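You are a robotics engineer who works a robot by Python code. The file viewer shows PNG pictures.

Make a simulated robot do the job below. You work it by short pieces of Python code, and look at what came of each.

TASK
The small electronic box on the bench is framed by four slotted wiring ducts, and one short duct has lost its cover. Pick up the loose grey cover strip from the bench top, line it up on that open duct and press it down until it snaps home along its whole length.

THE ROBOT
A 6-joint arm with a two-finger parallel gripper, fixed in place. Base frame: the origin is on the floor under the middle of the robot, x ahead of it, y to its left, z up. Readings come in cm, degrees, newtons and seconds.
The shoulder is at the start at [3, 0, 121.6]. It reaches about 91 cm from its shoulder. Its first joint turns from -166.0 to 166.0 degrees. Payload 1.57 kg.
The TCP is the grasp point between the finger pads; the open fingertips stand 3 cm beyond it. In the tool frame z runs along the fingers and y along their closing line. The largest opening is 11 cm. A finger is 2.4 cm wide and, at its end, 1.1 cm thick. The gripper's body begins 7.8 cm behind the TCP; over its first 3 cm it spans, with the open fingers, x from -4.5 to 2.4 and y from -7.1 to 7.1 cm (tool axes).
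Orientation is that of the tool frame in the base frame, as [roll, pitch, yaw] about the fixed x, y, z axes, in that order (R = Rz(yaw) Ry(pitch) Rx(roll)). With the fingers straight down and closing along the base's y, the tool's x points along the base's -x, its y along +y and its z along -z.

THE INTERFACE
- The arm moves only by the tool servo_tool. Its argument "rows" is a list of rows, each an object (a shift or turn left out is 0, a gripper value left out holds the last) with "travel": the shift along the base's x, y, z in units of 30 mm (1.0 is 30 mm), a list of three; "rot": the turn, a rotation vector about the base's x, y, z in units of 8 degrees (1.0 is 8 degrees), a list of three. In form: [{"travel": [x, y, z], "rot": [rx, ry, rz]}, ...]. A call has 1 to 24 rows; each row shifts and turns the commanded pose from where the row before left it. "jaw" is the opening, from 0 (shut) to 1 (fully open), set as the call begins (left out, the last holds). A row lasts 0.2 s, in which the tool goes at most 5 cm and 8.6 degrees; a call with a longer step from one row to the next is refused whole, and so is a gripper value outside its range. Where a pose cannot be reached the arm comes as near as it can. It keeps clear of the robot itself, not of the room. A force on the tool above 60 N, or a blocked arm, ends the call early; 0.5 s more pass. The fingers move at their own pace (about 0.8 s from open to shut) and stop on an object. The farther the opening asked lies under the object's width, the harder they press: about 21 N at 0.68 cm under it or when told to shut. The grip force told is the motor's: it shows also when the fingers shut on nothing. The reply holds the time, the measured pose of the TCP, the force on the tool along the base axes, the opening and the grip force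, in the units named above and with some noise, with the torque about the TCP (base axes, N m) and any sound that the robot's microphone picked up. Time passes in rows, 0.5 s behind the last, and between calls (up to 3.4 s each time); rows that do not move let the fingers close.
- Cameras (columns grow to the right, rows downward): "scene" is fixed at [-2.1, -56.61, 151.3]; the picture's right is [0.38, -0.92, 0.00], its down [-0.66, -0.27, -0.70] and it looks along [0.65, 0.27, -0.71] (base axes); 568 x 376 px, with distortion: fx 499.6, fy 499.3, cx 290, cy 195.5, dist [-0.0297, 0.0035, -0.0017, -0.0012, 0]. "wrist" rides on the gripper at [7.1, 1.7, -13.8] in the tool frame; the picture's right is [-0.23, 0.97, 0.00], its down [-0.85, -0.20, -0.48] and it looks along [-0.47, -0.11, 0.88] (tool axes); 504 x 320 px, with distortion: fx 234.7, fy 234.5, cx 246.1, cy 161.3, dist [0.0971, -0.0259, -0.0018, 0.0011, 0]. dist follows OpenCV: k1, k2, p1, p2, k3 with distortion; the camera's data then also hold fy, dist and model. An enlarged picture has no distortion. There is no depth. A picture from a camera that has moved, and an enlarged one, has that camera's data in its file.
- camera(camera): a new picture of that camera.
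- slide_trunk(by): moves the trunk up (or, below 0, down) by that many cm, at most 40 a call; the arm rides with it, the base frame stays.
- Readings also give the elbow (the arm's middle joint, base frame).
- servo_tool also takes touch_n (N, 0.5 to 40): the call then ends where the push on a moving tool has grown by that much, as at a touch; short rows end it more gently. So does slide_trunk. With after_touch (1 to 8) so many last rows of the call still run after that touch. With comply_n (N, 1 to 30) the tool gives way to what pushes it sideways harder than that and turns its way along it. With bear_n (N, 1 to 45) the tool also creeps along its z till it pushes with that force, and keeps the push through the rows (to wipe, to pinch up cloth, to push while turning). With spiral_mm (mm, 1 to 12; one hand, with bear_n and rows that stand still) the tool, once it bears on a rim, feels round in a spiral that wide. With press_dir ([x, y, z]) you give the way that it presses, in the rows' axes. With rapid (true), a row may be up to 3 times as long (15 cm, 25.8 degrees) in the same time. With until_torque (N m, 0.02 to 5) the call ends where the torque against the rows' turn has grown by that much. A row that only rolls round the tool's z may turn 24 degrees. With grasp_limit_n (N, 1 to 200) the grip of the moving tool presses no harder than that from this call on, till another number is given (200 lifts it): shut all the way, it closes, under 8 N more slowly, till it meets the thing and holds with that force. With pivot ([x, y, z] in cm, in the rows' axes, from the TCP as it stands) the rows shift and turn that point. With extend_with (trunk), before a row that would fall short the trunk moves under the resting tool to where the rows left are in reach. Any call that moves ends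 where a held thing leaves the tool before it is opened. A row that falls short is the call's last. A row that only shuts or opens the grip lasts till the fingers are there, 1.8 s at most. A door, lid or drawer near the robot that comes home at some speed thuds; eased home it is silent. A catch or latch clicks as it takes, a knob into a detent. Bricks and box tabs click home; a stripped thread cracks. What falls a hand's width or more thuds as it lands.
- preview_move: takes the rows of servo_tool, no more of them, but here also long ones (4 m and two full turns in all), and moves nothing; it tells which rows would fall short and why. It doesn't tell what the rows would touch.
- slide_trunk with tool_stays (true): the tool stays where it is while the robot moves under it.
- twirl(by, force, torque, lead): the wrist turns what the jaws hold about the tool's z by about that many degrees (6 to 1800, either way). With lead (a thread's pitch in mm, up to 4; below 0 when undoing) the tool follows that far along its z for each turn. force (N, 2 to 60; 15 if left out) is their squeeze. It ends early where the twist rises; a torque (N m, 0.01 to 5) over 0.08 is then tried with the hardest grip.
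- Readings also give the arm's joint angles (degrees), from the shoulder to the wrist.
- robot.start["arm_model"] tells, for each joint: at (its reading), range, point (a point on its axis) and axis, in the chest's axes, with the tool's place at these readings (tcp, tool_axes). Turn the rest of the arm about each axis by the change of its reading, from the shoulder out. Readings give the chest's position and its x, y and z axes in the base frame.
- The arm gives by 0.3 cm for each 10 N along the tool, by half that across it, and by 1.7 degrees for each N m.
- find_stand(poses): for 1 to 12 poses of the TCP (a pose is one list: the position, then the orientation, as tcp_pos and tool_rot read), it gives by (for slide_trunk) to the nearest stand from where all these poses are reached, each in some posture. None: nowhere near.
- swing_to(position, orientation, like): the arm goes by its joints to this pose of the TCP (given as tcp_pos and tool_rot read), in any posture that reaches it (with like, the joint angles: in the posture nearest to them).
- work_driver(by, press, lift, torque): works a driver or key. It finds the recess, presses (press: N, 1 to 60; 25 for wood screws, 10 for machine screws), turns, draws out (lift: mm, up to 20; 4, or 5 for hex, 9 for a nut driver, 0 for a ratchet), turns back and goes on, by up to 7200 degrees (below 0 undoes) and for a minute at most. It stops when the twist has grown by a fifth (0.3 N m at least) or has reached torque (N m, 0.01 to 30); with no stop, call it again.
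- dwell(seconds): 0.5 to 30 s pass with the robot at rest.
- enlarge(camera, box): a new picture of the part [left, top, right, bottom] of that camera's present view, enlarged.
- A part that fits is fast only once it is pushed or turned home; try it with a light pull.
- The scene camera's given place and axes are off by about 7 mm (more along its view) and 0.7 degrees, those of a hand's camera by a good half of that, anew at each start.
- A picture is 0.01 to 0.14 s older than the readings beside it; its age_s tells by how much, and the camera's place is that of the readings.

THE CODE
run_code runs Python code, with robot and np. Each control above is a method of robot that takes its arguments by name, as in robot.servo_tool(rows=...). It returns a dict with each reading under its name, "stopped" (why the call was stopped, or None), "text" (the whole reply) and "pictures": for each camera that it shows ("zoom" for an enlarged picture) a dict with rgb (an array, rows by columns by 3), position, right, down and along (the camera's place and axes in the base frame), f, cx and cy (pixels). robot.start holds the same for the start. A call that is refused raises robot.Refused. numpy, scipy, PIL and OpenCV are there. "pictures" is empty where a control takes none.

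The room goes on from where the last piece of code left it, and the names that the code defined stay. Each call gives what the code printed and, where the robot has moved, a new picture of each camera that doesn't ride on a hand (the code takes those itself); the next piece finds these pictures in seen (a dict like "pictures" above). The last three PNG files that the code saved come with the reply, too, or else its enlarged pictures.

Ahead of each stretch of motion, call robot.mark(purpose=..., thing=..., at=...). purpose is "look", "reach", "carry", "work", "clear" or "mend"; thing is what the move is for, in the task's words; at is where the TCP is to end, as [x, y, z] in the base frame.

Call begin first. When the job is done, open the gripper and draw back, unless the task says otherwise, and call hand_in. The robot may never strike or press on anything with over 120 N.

Request:
begin()

```text
The code runs in /workdir/runs/start0.
t: 0.0
tcp_pos: [51.32, -17.4, 100.93]
tool_rot: [179.9, 0.0, -179.9]
wrist_force: [0.1, -0.6, -0.4]
torque: [0.02, -0.02, 0.0]
grip_width: 10.99
gripper_force: 0.0
joint angles: [19.8, 42.5, 0.0, 91.0, -14.3, 54.1, -34.1]
elbow: [27.43, -8.76, 144.63]
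trunk travel left (down, up): [-20.9, 38.1]
chest position: [-0.02, -0.05, 121.68]
chest axes: [[1.0, 0.0002, 0.0], [-0.0002, 1.0, 0.0], [0.0, 0.0, 1.0]]
at 0 s; pictures: scene
```

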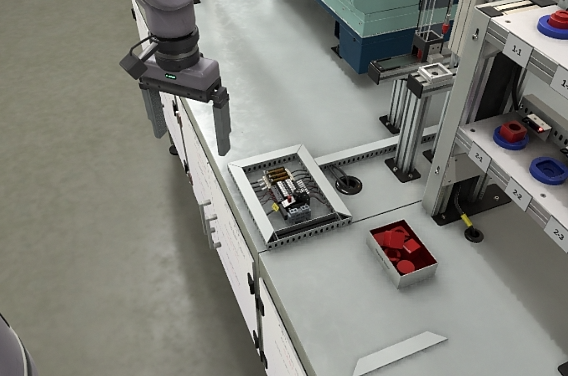

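```python
from PIL import Image
print(robot.start.keys())
print(robot.start["arm_model"])
def save(p,name,s=1):
    im=Image.fromarray(np.asarray(p['rgb']).astype(np.uint8))
    if s!=1: im=im.resize((int(im.width*s),int(im.height*s)),Image.LANCZOS)
    im.save(name)
def info(p): return {k:v for k,v in p.items() if k!='rgb'}
S0=robot.start['pictures']['scene']; print(info(S0))
w=robot.camera(camera='wrist'); W0=w['pictures']['wrist']; print(info(W0)); save(W0,'w0.png',2)
z=robot.enlarge(camera='scene',box=[215,130,365,260]); Z1=z['pictures']['zoom']; print(info(Z1),Z1['rgb'].shape); save(Z1,'z1.png')
z=robot.enlarge(camera='scene',box=[340,300,460,376]); Z2=z['pictures']['zoom']; print(info(Z2),Z2['rgb'].shape); save(Z2,'z2.png')
```

```text
dict_keys(['stopped', 'text', 't', 'tcp_pos', 'tool_rot', 'wrist_force', 'torque', 'grip_width', 'gripper_force', 'joint angles', 'elbow', 'trunk travel left (down, up)', 'chest position', 'chest axes', 'pictures', 'arm_model'])
{'at': [19.79, 42.53, 0.0, 91.04, -14.32, 54.14, -34.13], 'range': [[-164.0, 164.0], [-84.0, 118.0], [0.0, 0.0], [2.0, 147.0], [-164.0, 164.0], [-164.0, 164.0], [-172.0, 172.0]], 'point': [[3.0, 0.0, -16.19], [3.0, 0.0, 0.0], [9.55, -2.36, 7.59], [27.36, -8.77, 22.82], [36.64, -12.1, 18.48], [51.33, -17.39, 3.63], [51.33, -17.39, -3.37]], 'axis': [[0.0, 0.0, -1.0], [0.3386, 0.9409, 0.0], [0.0, 0.0, 0.0], [0.3386, 0.9409, 0.0], [0.6817, -0.2453, -0.6893], [0.4861, 0.7168, -0.4999], [0.0003, 0.0001, -1.0]], 'slides': [False, False, False, False, False, False, False], 'tcp': [51.33, -17.39, -20.67], 'tool_axes': [[-1.0, 0.0003, -0.0003], [0.0003, 1.0, 0.0001], [0.0003, 0.0001, -1.0]]}
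{'position': array([ -2.1 , -56.61, 151.3 ]), 'right': array([ 0.3806, -0.9248,  0.    ]), 'down': array([-0.6605, -0.2718, -0.6999]), 'along': array([ 0.6473,  0.2664, -0.7142]), 'f': 499.6, 'cx': 290.0, 'cy': 195.5, 'fy': 499.3, 'dist': array([-0.0297,  0.0035, -0.0017, -0.0012,  0.    ]), 'model': 'radial', 'age_s': 0.024}
{'position': array([ 44.26, -15.73, 114.83]), 'right': array([2.269e-01, 9.739e-01, 2.000e-04]), 'down': array([ 0.8552, -0.1992,  0.4786]), 'along': array([ 0.4662, -0.1083, -0.8781]), 'f': 234.7, 'cx': 246.1, 'cy': 161.3, 'fy': 234.5, 'dist': array([ 0.0971, -0.0259, -0.0018,  0.0011,  0.    ]), 'model': 'radial', 'age_s': 0.038}
{'position': array([ -2.1 , -56.61, 151.3 ]), 'right': array([ 0.3806, -0.9248,  0.    ]), 'down': array([-0.6605, -0.2718, -0.6999]), 'along': array([ 0.6473,  0.2664, -0.7142]), 'f': 1444.2, 'cx': 283.7, 'cy': 189.5, 'age_s': 0.024} (377, 568, 3)
{'position': array([ -2.1 , -56.61, 151.3 ]), 'right': array([ 0.3806, -0.9248,  0.    ]), 'down': array([-0.6605, -0.2718, -0.6999]), 'along': array([ 0.6473,  0.2664, -0.7142]), 'f': 2333.4, 'cx': -234.3, 'cy': -483.0, 'age_s': 0.024} (377, 568, 3)
at 0 s; pictures: w0.png, z1.png, z2.png
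```

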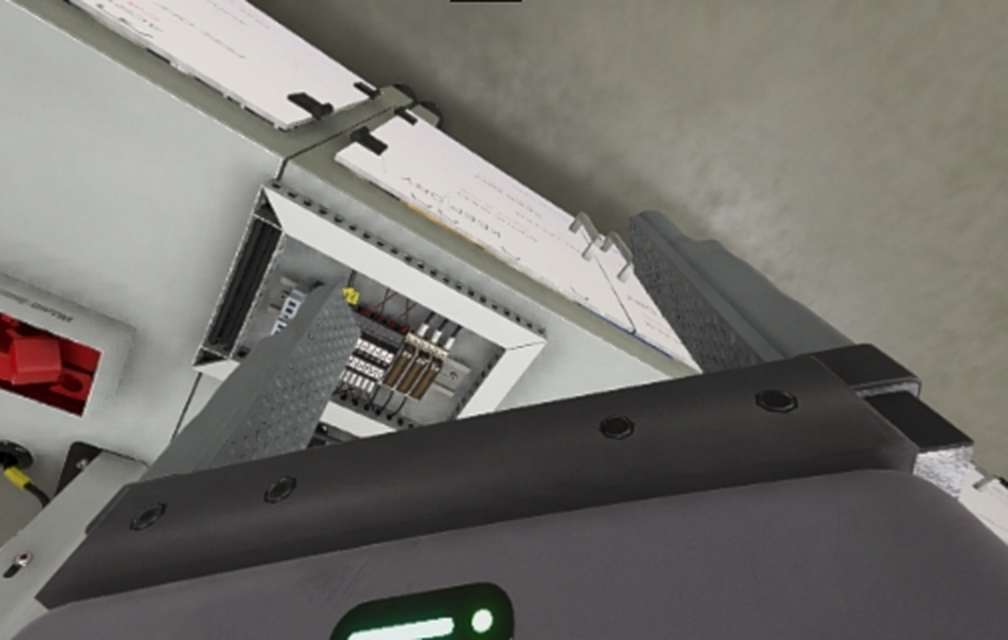

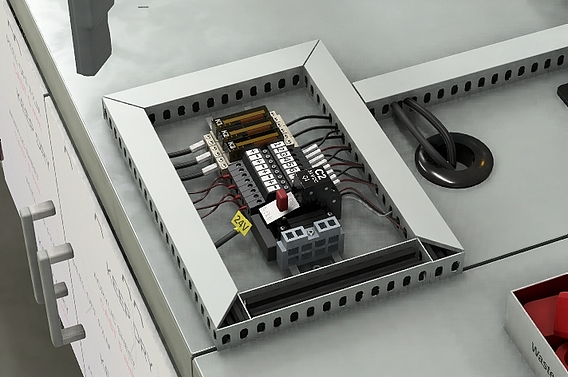

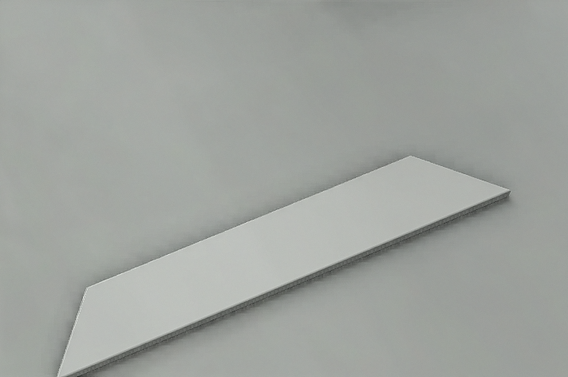

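```python
def zoom(cam,box,name=None,s=2):
    p=robot.enlarge(camera=cam,box=box)['pictures']['zoom']
    if name: save(p,name,s)
    return p
Z3=zoom('scene',[260,195,360,261],'z3.png')
Z4=zoom('wrist',[70,80,190,200],'z4.png')
Z5=zoom('wrist',[190,130,290,220],'z5.png')
for z in (Z3,Z4,Z5): print(info(z),z['rgb'].shape)
```

```text
{'position': array([ -2.1 , -56.61, 151.3 ]), 'right': array([ 0.3806, -0.9248,  0.    ]), 'down': array([-0.6605, -0.2718, -0.6999]), 'along': array([ 0.6473,  0.2664, -0.7142]), 'f': 2834.6, 'cx': 170.0, 'cy': 3.2, 'age_s': 0.024} (377, 568, 3)
{'position': array([ 44.26, -15.73, 114.83]), 'right': array([2.269e-01, 9.739e-01, 2.000e-04]), 'down': array([ 0.8552, -0.1992,  0.4786]), 'along': array([ 0.4662, -0.1083, -0.8781]), 'f': 631.7, 'cx': 553.7, 'cy': 215.2, 'age_s': 0.038} (319, 504, 3)
{'position': array([ 44.26, -15.73, 114.83]), 'right': array([2.269e-01, 9.739e-01, 2.000e-04]), 'down': array([ 0.8552, -0.1992,  0.4786]), 'along': array([ 0.4662, -0.1083, -0.8781]), 'f': 834.1, 'cx': 273.4, 'cy': 110.9, 'age_s': 0.038} (319, 504, 3)
at 0 s; pictures: z3.png, z4.png, z5.png
```

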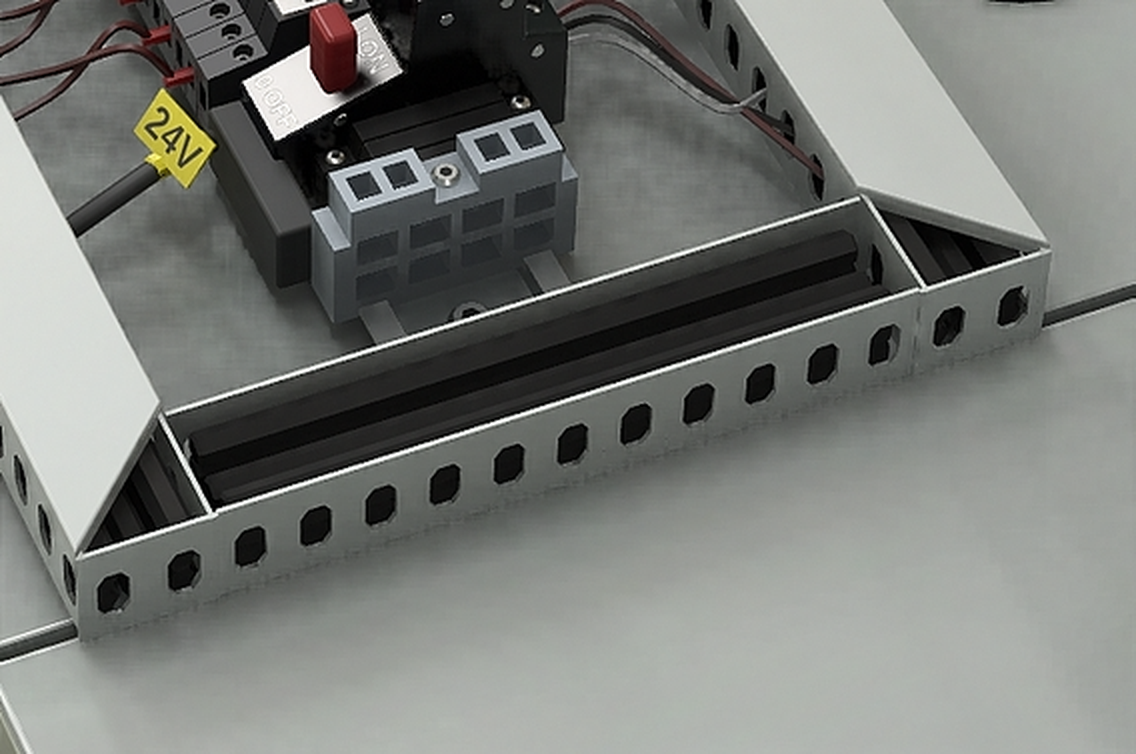

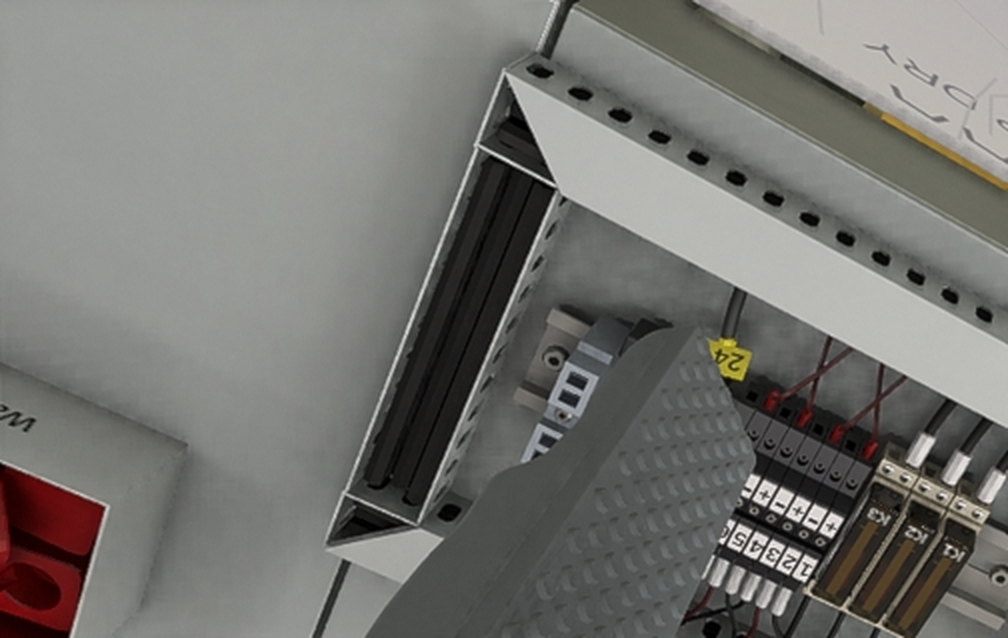

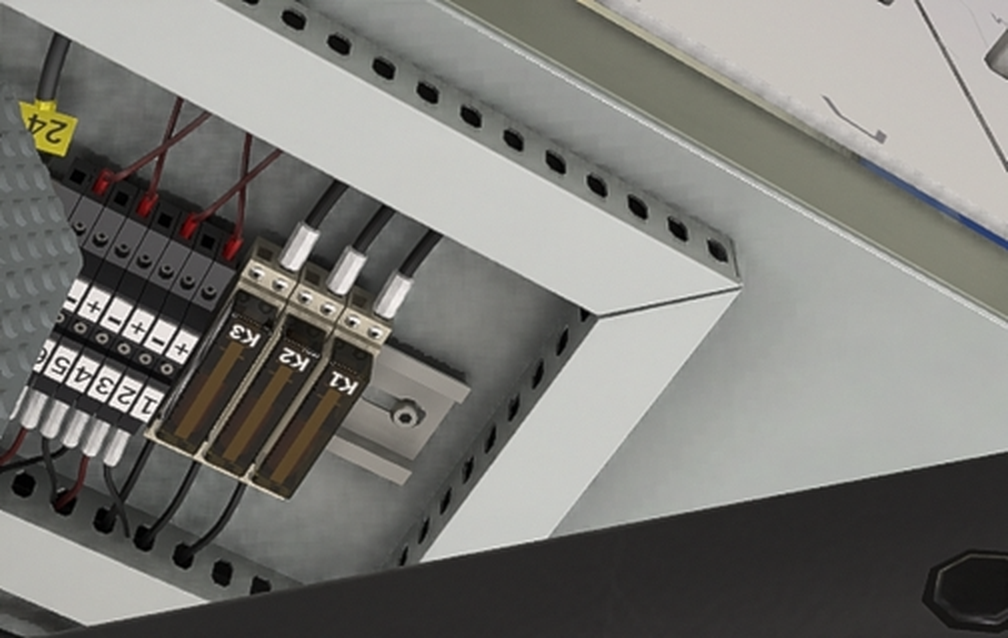

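```python
import cv2
def ray(p,u,v,s=1):
    u=(u+0.5)/s-0.5; v=(v+0.5)/s-0.5
    if 'dist' in p:
        K=np.array([[p['f'],0,p['cx']],[0,p.get('fy',p['f']),p['cy']],[0,0,1]])
        x,y=cv2.undistortPoints(np.array([[[u,v]]],float),K,np.array(p['dist']))[0,0]
    else:
        x=(u-p['cx'])/p['f']; y=(v-p['cy'])/p.get('fy',p['f'])
    d=np.array(p['along'])+x*np.array(p['right'])+y*np.array(p['down'])
    return np.array(p['position'],float),d/np.linalg.norm(d)
def tri(*rs):
    A=np.zeros((3,3));b=np.zeros(3)
    for o,d in rs:
        M=np.eye(3)-np.outer(d,d);A+=M;b+=M@o
    X=np.linalg.solve(A,b)
    return X,[round(float(np.linalg.norm(np.cross(X-o,d))),2) for o,d in rs]
def onz(r,z):
    o,d=r; return o+d*(z-o[2])/d[2]
np.set_printoptions(precision=2,suppress=True)
pts={'outer_near':((78,549),(505,72)),'inner_near':((159,403),(561,193)),'outer_far':((1049,245),(327,547)),'inner_far':((858,187),(417,528)),'mid1':((214,514),(477,146)),'mid2':((922,288),(345,494)),'bot':((79,640),(535,52))}
for k,(a,b) in pts.items(): print(k,*tri(ray(Z3,*a,2),ray(Z4,*b,2)))
print(tri(ray(Z1,103,97),ray(Z5,741,287,2)),tri(ray(Z1,144,108),ray(Z5,596,317,2)))
Z6=zoom('scene',[345,330,415,376],'z6.png')
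Z7=zoom('scene',[395,315,465,361],'z7.png')
print(info(Z6),info(Z7))
```

```text
outer_near [ 47.73 -31.87  82.86] [0.19, 0.19]
inner_near [ 50.92 -31.84  82.88] [0.2, 0.2]
outer_far [ 59.73 -43.76  82.6 ] [0.15, 0.15]
inner_far [ 59.57 -40.53  82.85] [0.18, 0.18]
mid1 [ 49.3  -33.49  82.71] [0.2, 0.2]
mid2 [ 58.06 -42.16  82.66] [0.2, 0.2]
bot [ 47.63 -31.9   80.77] [0.24, 0.24]
(array([ 63.68, -15.79,  82.87]), [0.12, 0.12]) (array([ 63.59, -19.08,  83.05]), [0.13, 0.13])
{'position': array([ -2.1 , -56.61, 151.3 ]), 'right': array([ 0.38, -0.92,  0.  ]), 'down': array([-0.66, -0.27, -0.7 ]), 'along': array([ 0.65,  0.27, -0.71]), 'f': 3999.9, 'cx': -442.0, 'cy': -1082.0, 'age_s': 0.024} {'position': array([ -2.1 , -56.61, 151.3 ]), 'right': array([ 0.38, -0.92,  0.  ]), 'down': array([-0.66, -0.27, -0.7 ]), 'along': array([ 0.65,  0.27, -0.71]), 'f': 3984.5, 'cx': -841.4, 'cy': -958.2, 'age_s': 0.024}
at 0 s; pictures: z6.png, z7.png
```

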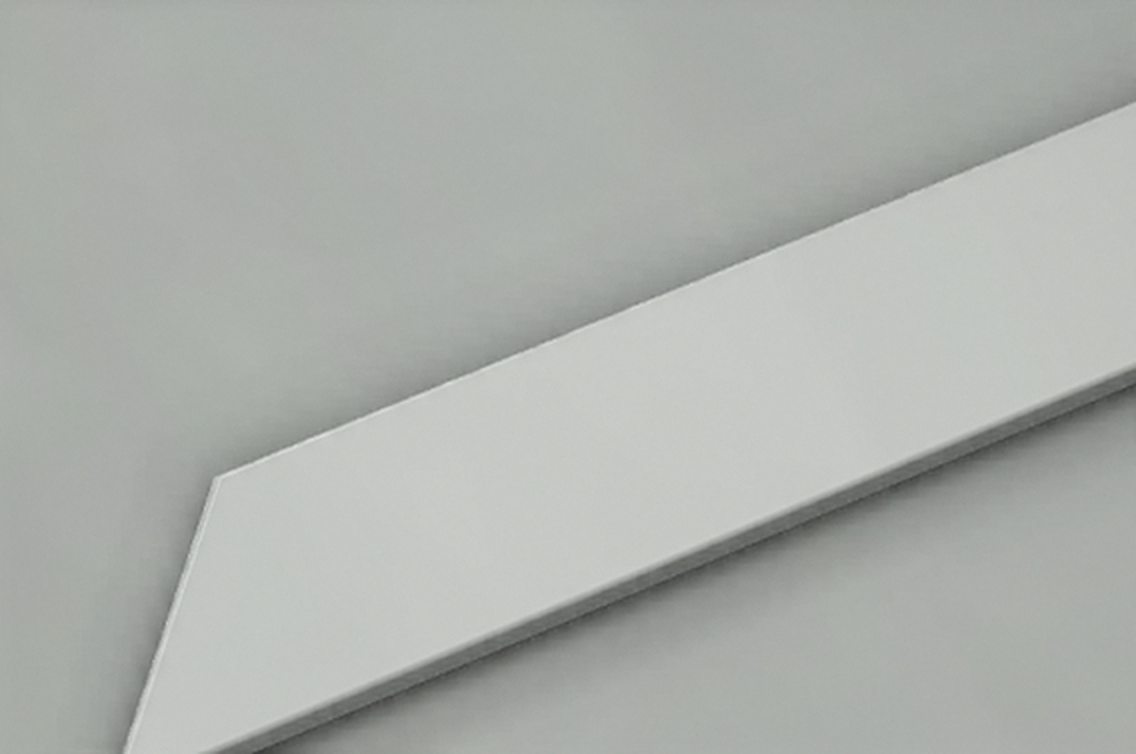

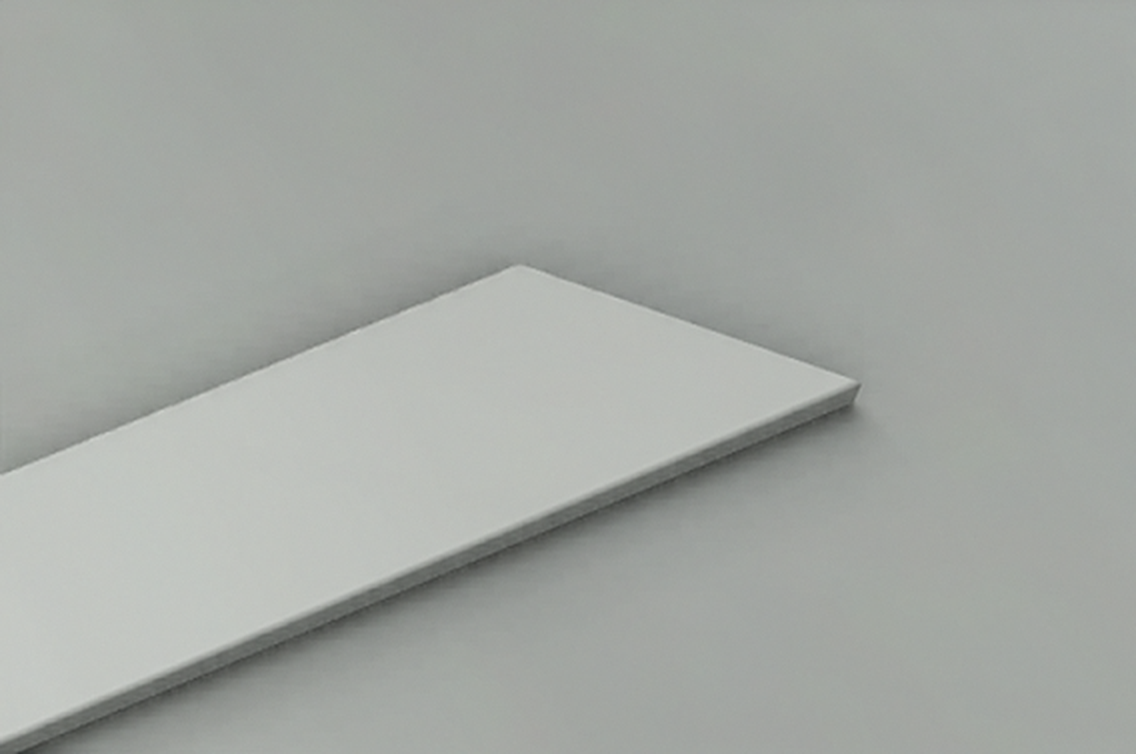

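```python
for zt in (81.3,80.5):
    A=onz(ray(Z6,217,478,2),zt);B=onz(ray(Z7,521,264,2),zt);C=onz(ray(Z7,861,384,2),zt);D1=onz(ray(Z6,200,753,2),zt);D2=onz(ray(Z6,125,753,2),zt)
    print(A,B,C,D1,D2,np.linalg.norm(B-A),np.degrees(np.arctan2(*(B-A)[1::-1])),np.degrees(np.arctan2(*(C-D1)[1::-1])))
    u=(B-A)/np.linalg.norm(B-A); n=np.cross([0,0,1],u); print('w',(C-B)@n,(C-B)@u,(D1-A)@n,(A+B)/2+n*((C-B)@n)/2)
    print(tri((C,np.array([0,0,1.])),ray(Z7,854,404,2)))
    print('bin',[onz(ray(S0,*q),zt+4.5) for q in [(369,230),(404,220),(437,263),(400,277)]])
    print('rack foot',[onz(ray(S0,*q),zt-.5) for q in [(421,205),(435,216),(440,226),(567,370),(500,265)]])
Z8=zoom('scene',[370,0,568,300],'z8.png')
save(S0,'s0.png',2)
```

```text
[ 33.56 -52.95  81.3 ] [ 42.1  -61.53  81.3 ] [ 42.07 -64.8   81.3 ] [ 30.98 -53.57  81.3 ] [ 30.72 -52.95  81.3 ] 12.10513431233025 -45.13319077327376 -45.33753174672956
w -2.3270059450948977 2.2986018324795063 -2.270713303570644 [ 37.01 -58.06  81.3 ]
(array([ 42.07, -64.81,  80.93]), [0.01, 0.01])
bin [array([ 54.74, -47.93,  85.8 ]), array([ 59.3 , -52.99,  85.8 ]), array([ 52.12, -60.17,  85.8 ]), array([ 47.14, -55.23,  85.8 ])]
rack foot [array([ 69.09, -54.87,  80.8 ]), array([ 67.24, -57.96,  80.8 ]), array([ 65.07, -59.32,  80.8 ]), array([ 43.79, -82.33,  80.8 ]), array([ 60. , -70.8,  80.8])]
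[ 33.97 -52.91  80.5 ] [ 42.6  -61.59  80.5 ] [ 42.58 -64.89  80.5 ] [ 31.35 -53.54  80.5 ] [ 31.09 -52.91  80.5 ] 12.243478704471169 -45.13319077327379 -45.337531746729546
w -2.353600298753123 2.3248715677078406 -2.2966643127543156 [ 37.45 -58.08  80.5 ]
(array([ 42.58, -64.9 ,  80.12]), [0.01, 0.01])
bin [array([ 55.44, -47.82,  85.  ]), array([ 60.05, -52.94,  85.  ]), array([ 52.79, -60.21,  85.  ]), array([ 47.74, -55.21,  85.  ])]
rack foot [array([ 69.89, -54.85,  80.  ]), array([ 68.02, -57.98,  80.  ]), array([ 65.83, -59.35,  80.  ]), array([ 44.31, -82.62,  80.  ]), array([ 60.7 , -70.97,  80.  ])]
at 0 s; pictures: z8.png, s0.png
```

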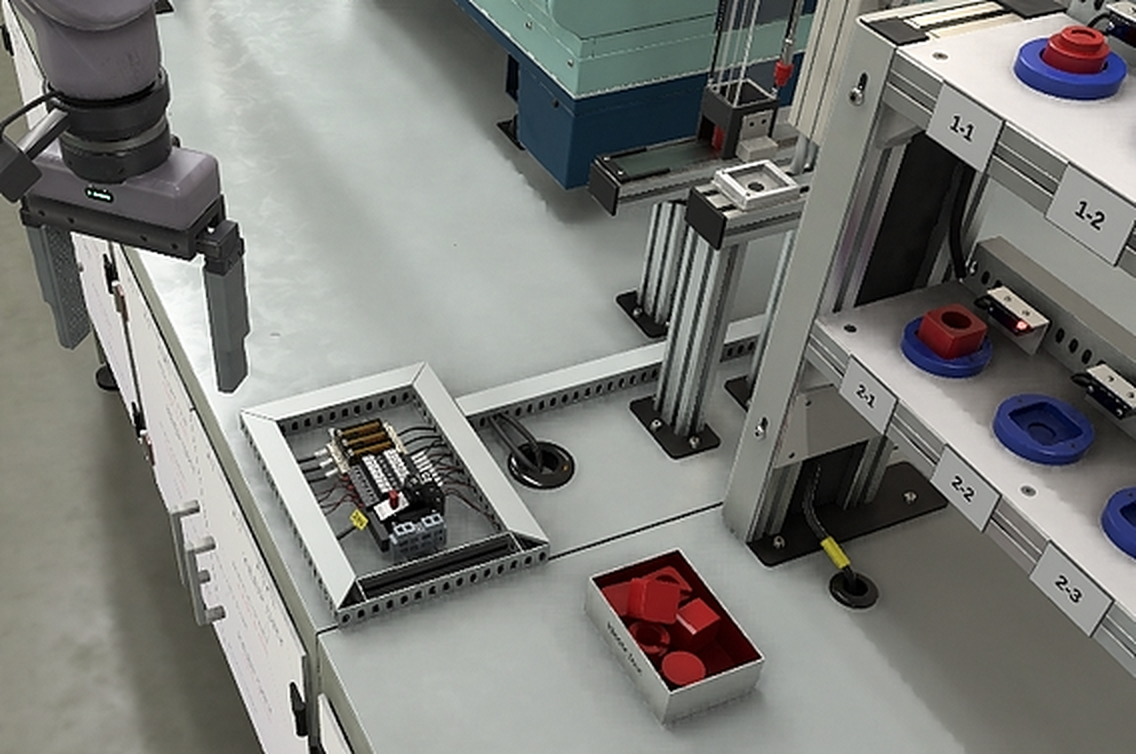

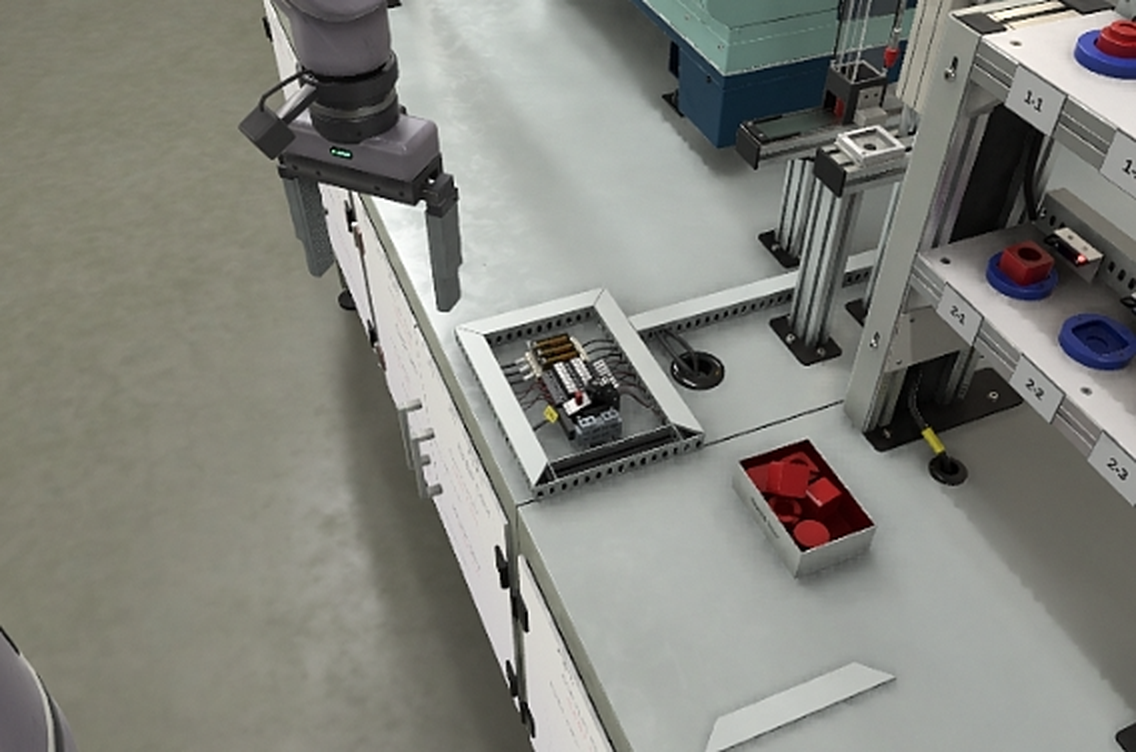

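```python
from scipy.spatial.transform import Rotation as Rot
U=np.array([np.cos(np.radians(-45)),np.sin(np.radians(-45)),0]); N=np.cross([0,0,1],U)
DC=np.array([54.5,-37.0,82.8])
def loc(X): return np.array([(X-DC)@U,(X-DC)@N,X[2]])
for k,(a,b) in {'screw':((445,175),(562,413)),'sq1':((364,186),(576,380)),'sq2':((400,174),(569,398))}.items():
    X,e=tri(ray(Z3,*a,2),ray(Z4,*b,2)); print(k,X,loc(X),e)
def Rm(rpy): return Rot.from_euler('xyz',rpy,degrees=True)
def Rdown(ang): return Rot.from_euler('z',ang,degrees=True)*Rm([180,0,180])
last=robot.start
def mkrows(path,R1=None,n=10,R0=None,ease=True):
    # path: function s->position
    t=np.linspace(0,1,n+1); s=(t*t*(3-2*t)) if ease else t
    P=np.array([path(x) for x in s])
    R0=R0 or Rm(last['tool_rot'])
    rv=np.zeros(3) if R1 is None else (R1*R0.inv()).as_rotvec(degrees=True)
    return [{'travel':((P[i+1]-P[i])/3).tolist(),'rot':(rv*(s[i+1]-s[i])/8).tolist()} for i in range(n)]
def bez(*C):
    C=[np.array(c,float) for c in C]
    def f(s):
        Q=C
        while len(Q)>1: Q=[(1-s)*a+s*b for a,b in zip(Q[:-1],Q[1:])]
        return Q[0]
    return f
p0=np.array(last['tcp_pos'])
rows=mkrows(bez(p0,[38,-55,99],[37.1,-58.1,90]),Rdown(-45.2),n=16)
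print(max(np.linalg.norm(r['travel'])*3 for r in rows))
print(robot.preview_move(rows=rows+[{'travel':[0,0,-2.3]},{'travel':[0,0,2.3]},{'travel':[5.8,7,0]},{'travel':[0,0,-1.6]},{'travel':[1.5,-1.5,0]},{'travel':[-3,3,0]}])['text'])
ZF=zoom('wrist',[130,90,370,240],'zf.png')
```

```text
screw [ 56.77 -34.34  83.36] [-0.28  3.49 83.36] [0.16, 0.16]
sq1 [ 55.77 -33.32  83.68] [-1.7   3.5  83.68] [0.17, 0.17]
sq2 [ 56.25 -33.76  83.67] [-1.06  3.53 83.67] [0.16, 0.16]
5.082956218815203
would fall short: row 13, 14, 15, 16, 17, 18, 21 (row 13: the arm is stretched; short by 0.7 cm and 1.0 degrees; another posture of the arm reaches the last pose; with extend_with the robot looks for a place from which the rows are in reach)
at 0 s; pictures: scene, zf.png
```

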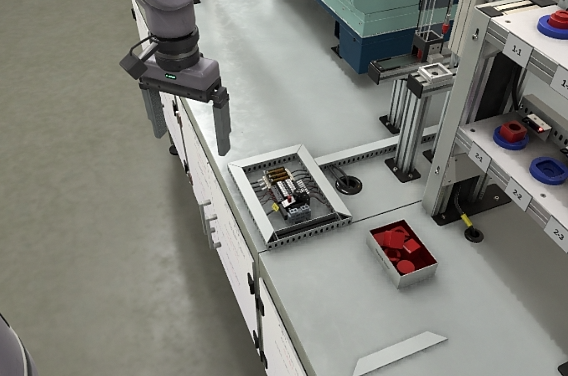

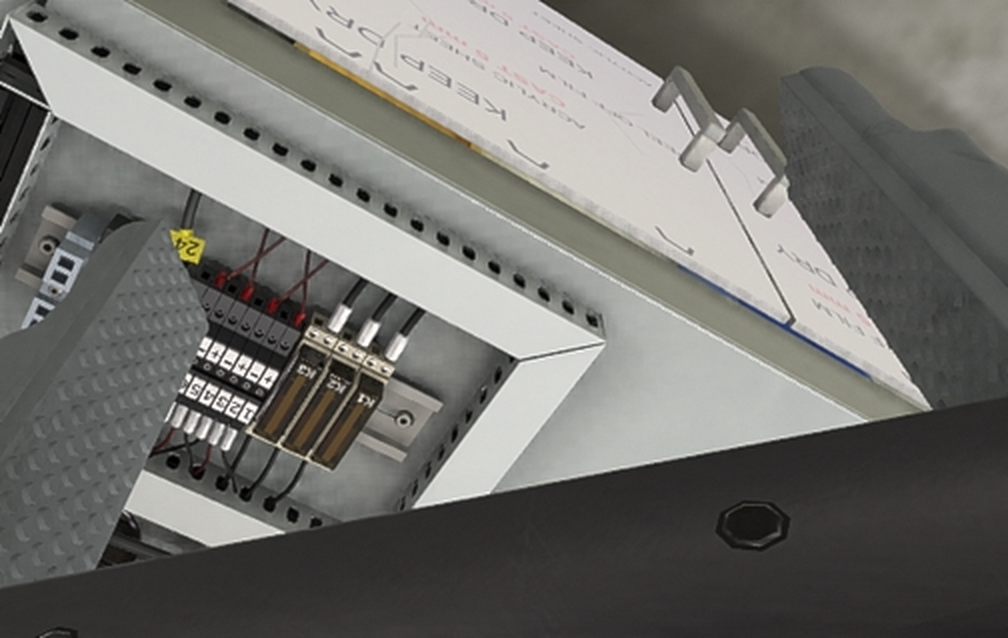

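```python
rpy=Rdown(-45).as_euler('xyz',degrees=True).tolist(); print(rpy)
poses=[[37.1,-58.1,83.2]+rpy,[37.1,-58.1,90]+rpy,[54.5,-37,85]+rpy,[59.5,-42,85]+rpy,[49.5,-32,85]+rpy,[54.5,-37,98]+rpy]
r=robot.find_stand(poses=poses); print(r['text'])
# wrist distance
am=robot.start['arm_model']; P=np.array(am['point'])
print(np.linalg.norm(P[3]-P[1]),np.linalg.norm(P[5]-P[3]))
for dz in (0,-8,-10,-12,-15):
    print(dz,[round(float(np.linalg.norm(np.array(p[:3])+[0,0,24.3]-[3,0,121.6+dz])),1) for p in poses])
```

```text
[180.0, 0.0, 135.0]
by: None
34.51195300182243 31.892340773295395
0 [68.8, 67.8, 64.6, 71.5, 57.8, 63.4]
-8 [67.6, 67.4, 63.6, 70.5, 56.6, 64.0]
-10 [67.5, 67.4, 63.5, 70.4, 56.5, 64.3]
-12 [67.4, 67.5, 63.4, 70.4, 56.4, 64.7]
-15 [67.4, 67.8, 63.5, 70.5, 56.5, 65.3]
at 0 s; pictures: scene
```

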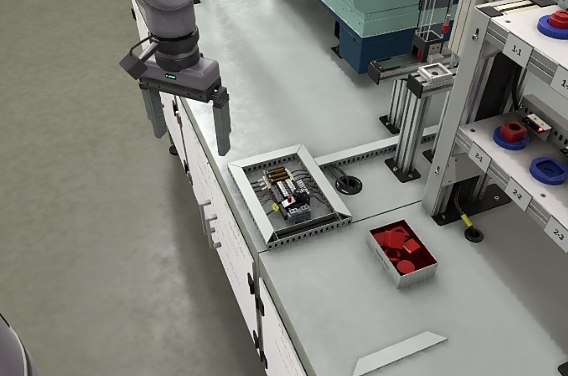

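```python
from scipy.optimize import least_squares
AX=np.array(am['axis']);Q0=np.array(am['at']);RG=np.array(am['range'])
TA=np.array(am['tool_axes']).T
J=[0,1,3,4,5,6]
def fk(q,full=False):
    R=np.eye(3);t=np.zeros(3);pts=[]
    for j in J:
        pts.append(R@P[j]+t)
        Rj=Rot.from_rotvec(AX[j]/np.linalg.norm(AX[j])*np.radians(q[j]-Q0[j])).as_matrix()
        t=t+R@(P[j]-Rj@P[j]);R=R@Rj
    out=(R@np.array(am['tcp'])+t,R@TA)
    return out+(np.array(pts),) if full else out
def ik(pos,R,cz,q0=Q0):
    tgt=np.array(pos)-[0,0,cz];Rt=R.as_matrix()
    def f(x):
        q=np.zeros(7);q[J]=x;p,Rr=fk(q)
        return np.r_[p-tgt,Rot.from_matrix(Rr@Rt.T).as_rotvec()*57.3]
    s=least_squares(f,np.clip(np.array(q0)[J],RG[J,0]+.01,RG[J,1]-.01),bounds=(RG[J,0],RG[J,1]))
    q=np.zeros(7);q[J]=s.x
    return q,np.linalg.norm(s.fun)
def Rlean(l,ang=-45):
    n=np.array([-np.sin(np.radians(ang)),np.cos(np.radians(ang)),0])
    return Rot.from_rotvec(-n*np.radians(l))*Rdown(ang)
print(Rlean(10).as_matrix())
CC=np.array([37.1,-58.1,83.7])
for dz in (0,-6,-12,-18):
  for l in (0,5,10):
    print('dz',dz,'lean',l)
    for nm,p in (('c0',CC),('c-2',CC-2*U),('d0',DC+[0,0,2.6]),('d+5',DC+5*U+[0,0,2.6])):
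        q,e=ik(p,Rlean(l),121.65+dz); print('   ',nm,q.round(0),round(e,2))
```

```text
[[-0.7   0.71  0.12]
 [ 0.7   0.71 -0.12]
 [-0.17  0.   -0.98]]
dz 0 lean 0
    c0 [ 60.  95.   0.  13. -24.  84. -39.] 2.16
    c-2 [ 60.  96.   0.  13. -25.  85. -40.] 0.41
    d0 [ 36.  82.   0.  40. -19.  69. -10.] 0.0
    d+5 [ 36.  94.   0.  13. -25.  86. -16.] 2.76
dz 0 lean 5
    c0 [ 60.  96.   0.  13. -21.  79. -38.] 0.33
    c-2 [ 61.  84.   0.  37. -15.  63. -33.] 0.0
    d0 [ 35.  76.   0.  52. -16.  55.  -4.] 0.0
    d+5 [ 36.  94.   0.  13. -24.  80. -14.] 0.88
dz 0 lean 10
    c0 [ 61.  84.   0.  38. -11.  56. -33.] 0.0
    c-2 [ 61.  79.   0.  50.  -9.  49. -32.] 0.0
    d0 [ 35.  72.   0.  61. -14.  42.   1.] 0.0
    d+5 [ 36.  85.   0.  33. -18.  61.  -6.] 0.0
dz -6 lean 0
    c0 [ 60.  90.   0.  13. -27.  91. -42.] 1.29
    c-2 [ 60.  84.   0.  27. -24.  82. -39.] 0.0
    d0 [ 36.  74.   0.  46. -20.  72. -11.] 0.0
    d+5 [ 36.  89.   0.  13. -28.  93. -19.] 2.04
dz -6 lean 5
    c0 [ 60.  83.   0.  28. -20.  75. -37.] 0.0
    c-2 [ 61.  76.   0.  44. -16.  65. -34.] 0.0
    d0 [ 35.  69.   0.  56. -17.  59.  -5.] 0.0
    d+5 [ 36.  89.   0.  13. -26.  87. -16.] 0.13
dz -6 lean 10
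    c0 [ 61.  76.   0.  45. -12.  58. -33.] 0.0
    c-2 [ 61.  71.   0.  55. -10.  52. -32.] 0.0
    d0 [ 35.  65.   0.  65. -15.  47.  -0.] 0.0
    d+5 [ 36.  76.   0.  40. -19.  63.  -7.] 0.0
dz -12 lean 0
    c0 [ 60.  85.   0.  13. -30.  98. -45.] 0.91
    c-2 [ 60.  76.   0.  32. -25.  85. -40.] 0.0
    d0 [ 36.  67.   0.  47. -22.  77. -13.] 0.0
    d+5 [ 36.  84.   0.  13. -31. 100. -22.] 1.8
dz -12 lean 5
    c0 [ 60.  76.   0.  33. -21.  78. -38.] 0.0
    c-2 [ 61.  69.   0.  47. -18.  69. -35.] 0.0
    d0 [ 35.  62.   0.  58. -18.  64.  -7.] 0.0
    d+5 [ 36.  80.   0.  20. -27.  89. -17.] 0.0
dz -12 lean 10
    c0 [ 61.  69.   0.  48. -14.  63. -34.] 0.0
    c-2 [ 61.  64.   0.  57. -11.  57. -33.] 0.0
    d0 [ 35.  59.   0.  66. -16.  53.  -2.] 0.0
    d+5 [ 36.  70.   0.  42. -20.  68.  -9.] 0.0
dz -18 lean 0
    c0 [ 60.  80.   0.  13. -33. 105. -48.] 1.02
    c-2 [ 60.  71.   0.  31. -28.  93. -43.] 0.0
    d0 [ 36.  63.   0.  45. -25.  85. -15.] 0.0
    d+5 [ 36.  79.   0.  13. -34. 106. -25.] 2.05
dz -18 lean 5
    c0 [ 60.  71.   0.  32. -24.  86. -40.] 0.0
    c-2 [ 61.  64.   0.  46. -20.  77. -38.] 0.0
    d0 [ 35.  57.   0.  56. -21.  72. -10.] 0.0
    d+5 [ 36.  79.   0.  13. -32. 101. -22.] 0.12
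dz -18 lean 10
    c0 [ 61.  64.   0.  47. -16.  70. -36.] 0.0
    c-2 [ 61.  59.   0.  57. -14.  64. -35.] 0.0
    d0 [ 35.  53.   0.  65. -18.  60.  -5.] 0.0
    d+5 [ 36.  65.   0.  41. -23.  76. -11.] 0.0
at 0 s; pictures: none, as the robot has not moved
```

```python
ZG=zoom('scene',[130,70,250,165],'zg.png')
def totool(X,r): return Rm(r['tool_rot']).inv().apply(np.array(X)-np.array(r['tcp_pos']))
def onplane(r,p,n):
    o,d=r; return o+d*((np.array(p)-o)@n)/(d@n)
R0=Rm(robot.start['tool_rot']); T0=np.array(robot.start['tcp_pos'])
for y,qs in ((-5.5,[(166,222),(207,320),(98,570),(0,545)]),(5.5,[(781,77),(788,195),(930,408)])):
    for q in qs: print(totool(onplane(ray(ZF,*q,2),T0+R0.apply([0,y,0]),R0.apply([0,1,0])),robot.start))
ZA=zoom('wrist',[110,80,160,130],'za.png')
ZB=zoom('wrist',[80,155,130,200],'zb.png')
```

```text
[ 1.33 -5.5   2.32]
[-0.69 -5.5   2.3 ]
[-0.97 -5.5  -3.92]
[ 0.67 -5.5  -5.2 ]
[1.09 5.5  3.4 ]
[-1.34  5.5   3.77]
[-1.38  5.5  -3.23]
at 0 s; pictures: zg.png, za.png, zb.png
```

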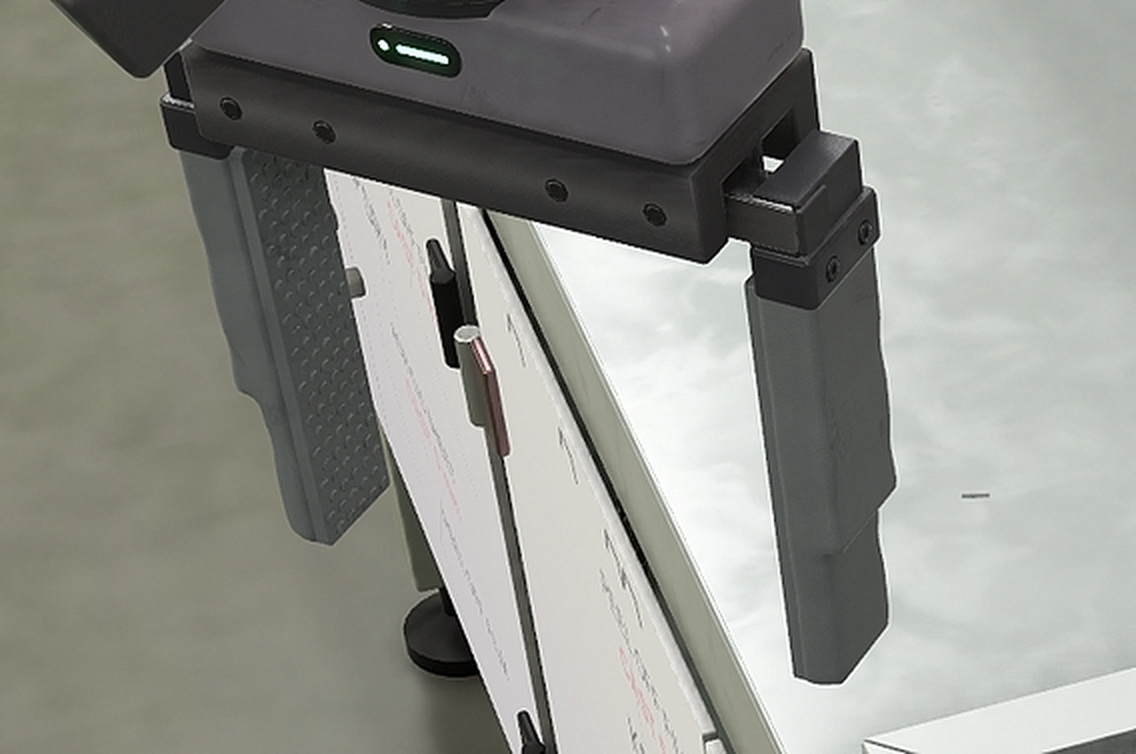

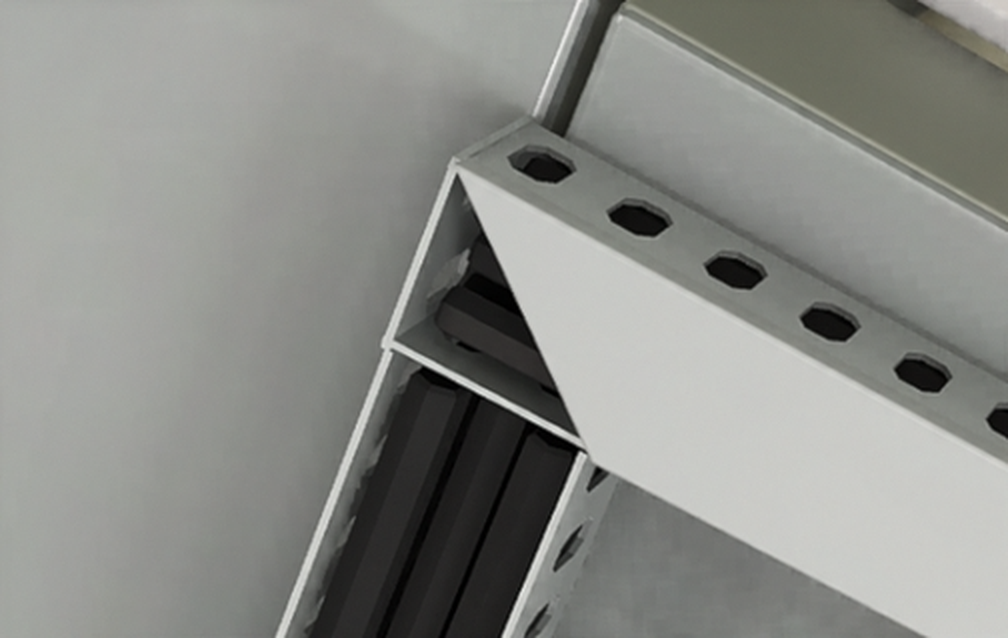

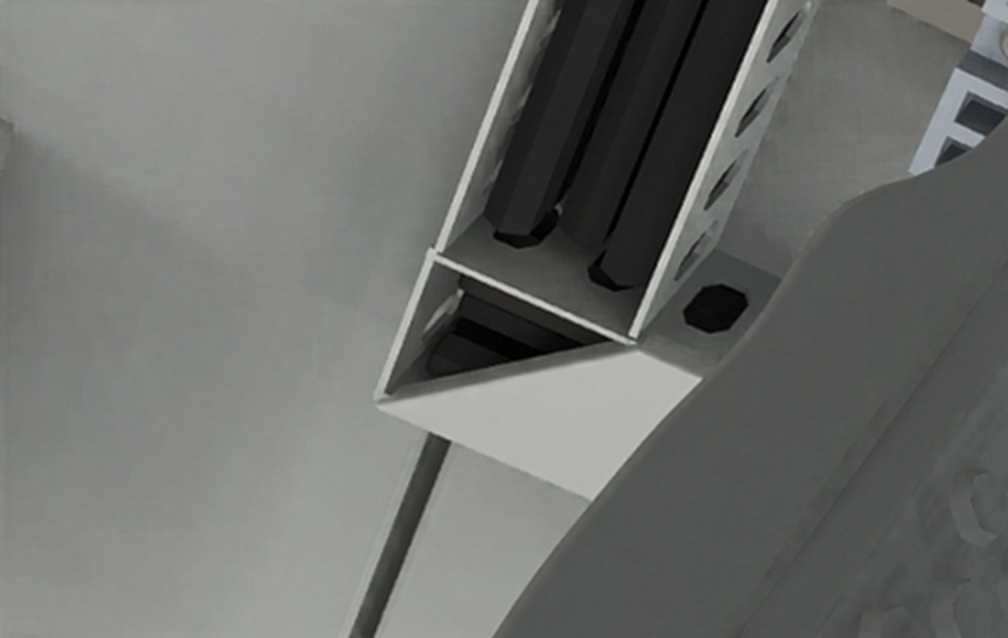

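```python
robot.mark(purpose='reach',thing='loose grey cover strip',at=[51.3,-17.4,89.9])
last=robot.slide_trunk(by=-11); print(last['text'])
r1=robot.camera(camera='wrist'); W1=r1['pictures']['wrist']; save(W1,'w1.png',2); print(r1['text'])
def proj(p,X):
    d=np.array(X,float)-p['position']; x=d@p['right']/(d@p['along']); y=d@p['down']/(d@p['along'])
    if 'dist' in p:
        k1,k2,p1,p2,k3=p['dist']; r2=x*x+y*y; k=1+k1*r2+k2*r2*r2
        x,y=x*k+2*p1*x*y+p2*(r2+2*x*x),y*k+p1*(r2+2*y*y)+2*p2*x*y
    return np.array([p['f']*x+p['cx'],p.get('fy',p['f'])*y+p['cy']])
def zat(cam,full,X,h,name=None):
    u,v=proj(full,X); return zoom(cam,[int(u-h*1.5),int(v-h),int(u+h*1.5),int(v+h)],name)
ZA1=zat('wrist',W1,DC-7*U,27,'za.png'); ZB1=zat('wrist',W1,DC+7*U,27,'zb.png')
```

```text
t: 1.9
tcp_pos: [51.3, -17.4, 89.98]
tool_rot: [179.9, 0.0, -179.9]
wrist_force: [-0.1, 0.3, 0.3]
torque: [-0.01, 0.01, -0.02]
grip_width: 10.99
gripper_force: 0.0
joint angles: [19.8, 42.4, 0.0, 91.1, -14.3, 54.2, -34.2]
elbow: [27.49, -8.85, 133.51]
trunk travel left (down, up): [-9.9, 49.1]
chest position: [0.1, 0.04, 110.67]
chest axes: [[1.0, 0.0, -0.0001], [0.0, 1.0, 0.0], [0.0001, 0.0, 1.0]]
taken
at 2 s; pictures: scene, w1.png, za.png, zb.png
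```

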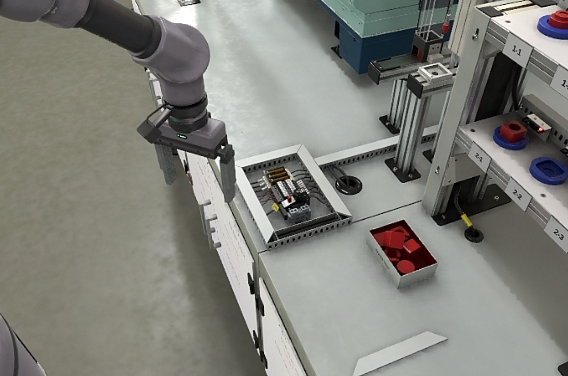

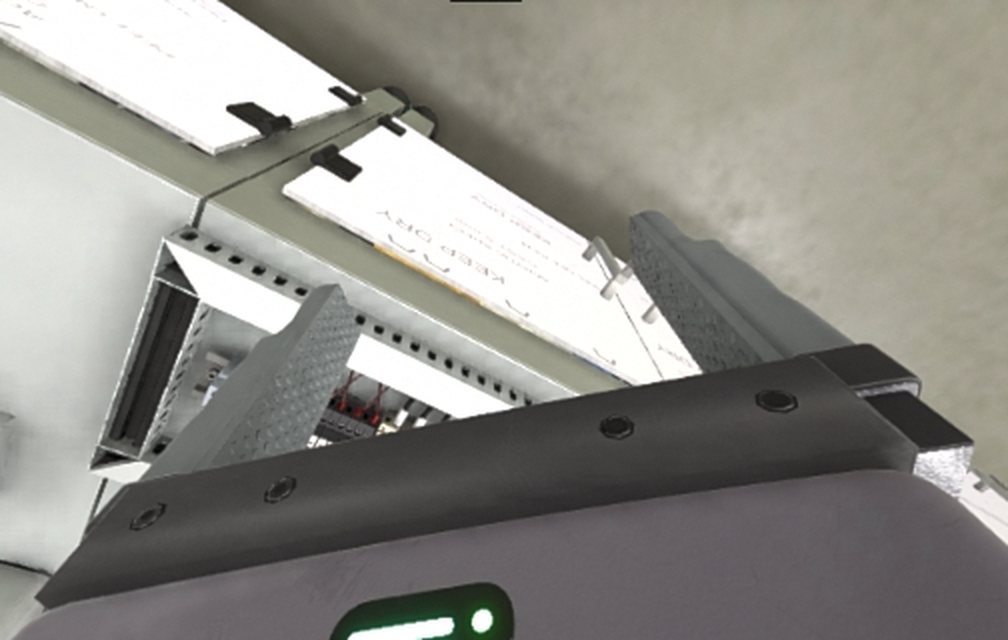

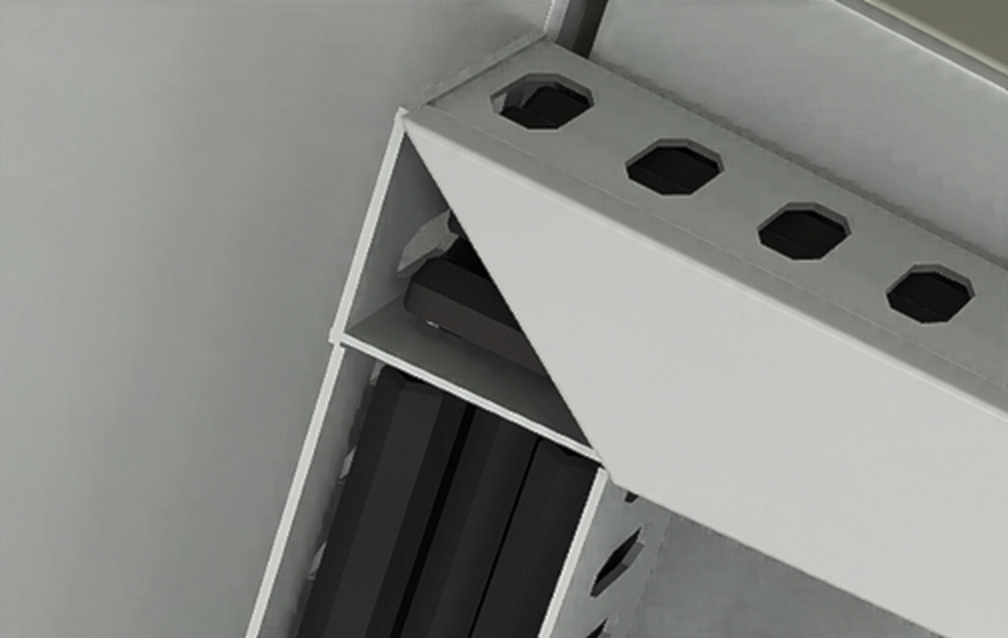

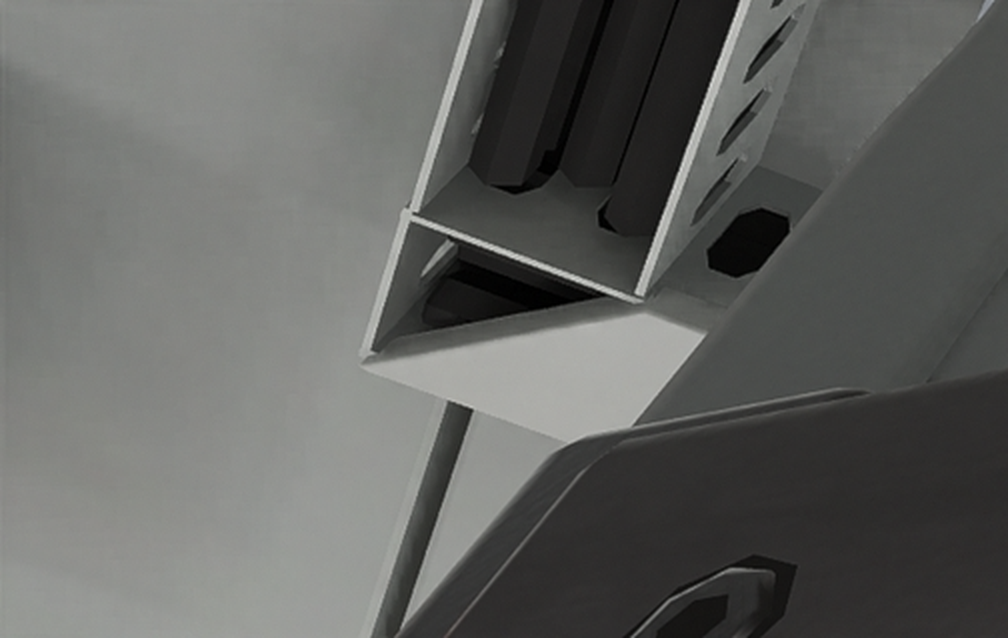

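```python
L1=last
tgt=CC-2*U; tgt[2]=88
rows=mkrows(bez(last['tcp_pos'],(np.array(last['tcp_pos'])+tgt)/2+[0,0,2],tgt),Rdown(-45.1),n=15)
print(max(np.linalg.norm(r['travel'])*3 for r in rows))
pv=robot.preview_move(rows=rows+[{'travel':[0,0,-1.6]}])['text']; print(pv)
if 'would fall short' not in pv:
    robot.mark(purpose='reach',thing='loose grey cover strip',at=tgt.tolist())
    last=robot.servo_tool(rows=rows,jaw=0.38); print(last['text']); L2=last
    W2=robot.camera(camera='wrist')['pictures']['wrist']; save(W2,'w2.png',2); print(info(W2))
```

```text
4.2258656603787585
every row is in reach
t: 5.4
tcp_pos: [35.52, -56.73, 87.92]
tool_rot: [-180.0, 0.2, 135.2]
wrist_force: [0.0, -0.7, -0.2]
torque: [0.0, -0.02, -0.02]
grip_width: 4.21
gripper_force: 0.0
joint angles: [60.1, 72.3, 0.0, 34.0, -25.6, 87.5, -40.7]
elbow: [19.92, -29.33, 117.43]
joints allow a turn about the tool's z of: [210.0, -130.0]
trunk travel left (down, up): [-9.9, 49.1]
chest position: [0.1, 0.04, 110.67]
chest axes: [[1.0, 0.0, -0.0001], [0.0, 1.0, 0.0], [0.0001, 0.0, 1.0]]
{'position': array([ 31.52, -50.43, 101.73]), 'right': array([0.85, 0.53, 0.  ]), 'down': array([ 0.46, -0.74,  0.48]), 'along': array([ 0.25, -0.41, -0.88]), 'f': 234.7, 'cx': 246.1, 'cy': 161.3, 'fy': 234.5, 'dist': array([ 0.1 , -0.03, -0.  ,  0.  ,  0.  ]), 'model': 'radial', 'age_s': 0.016}
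at 5 s; pictures: scene, w2.png
```

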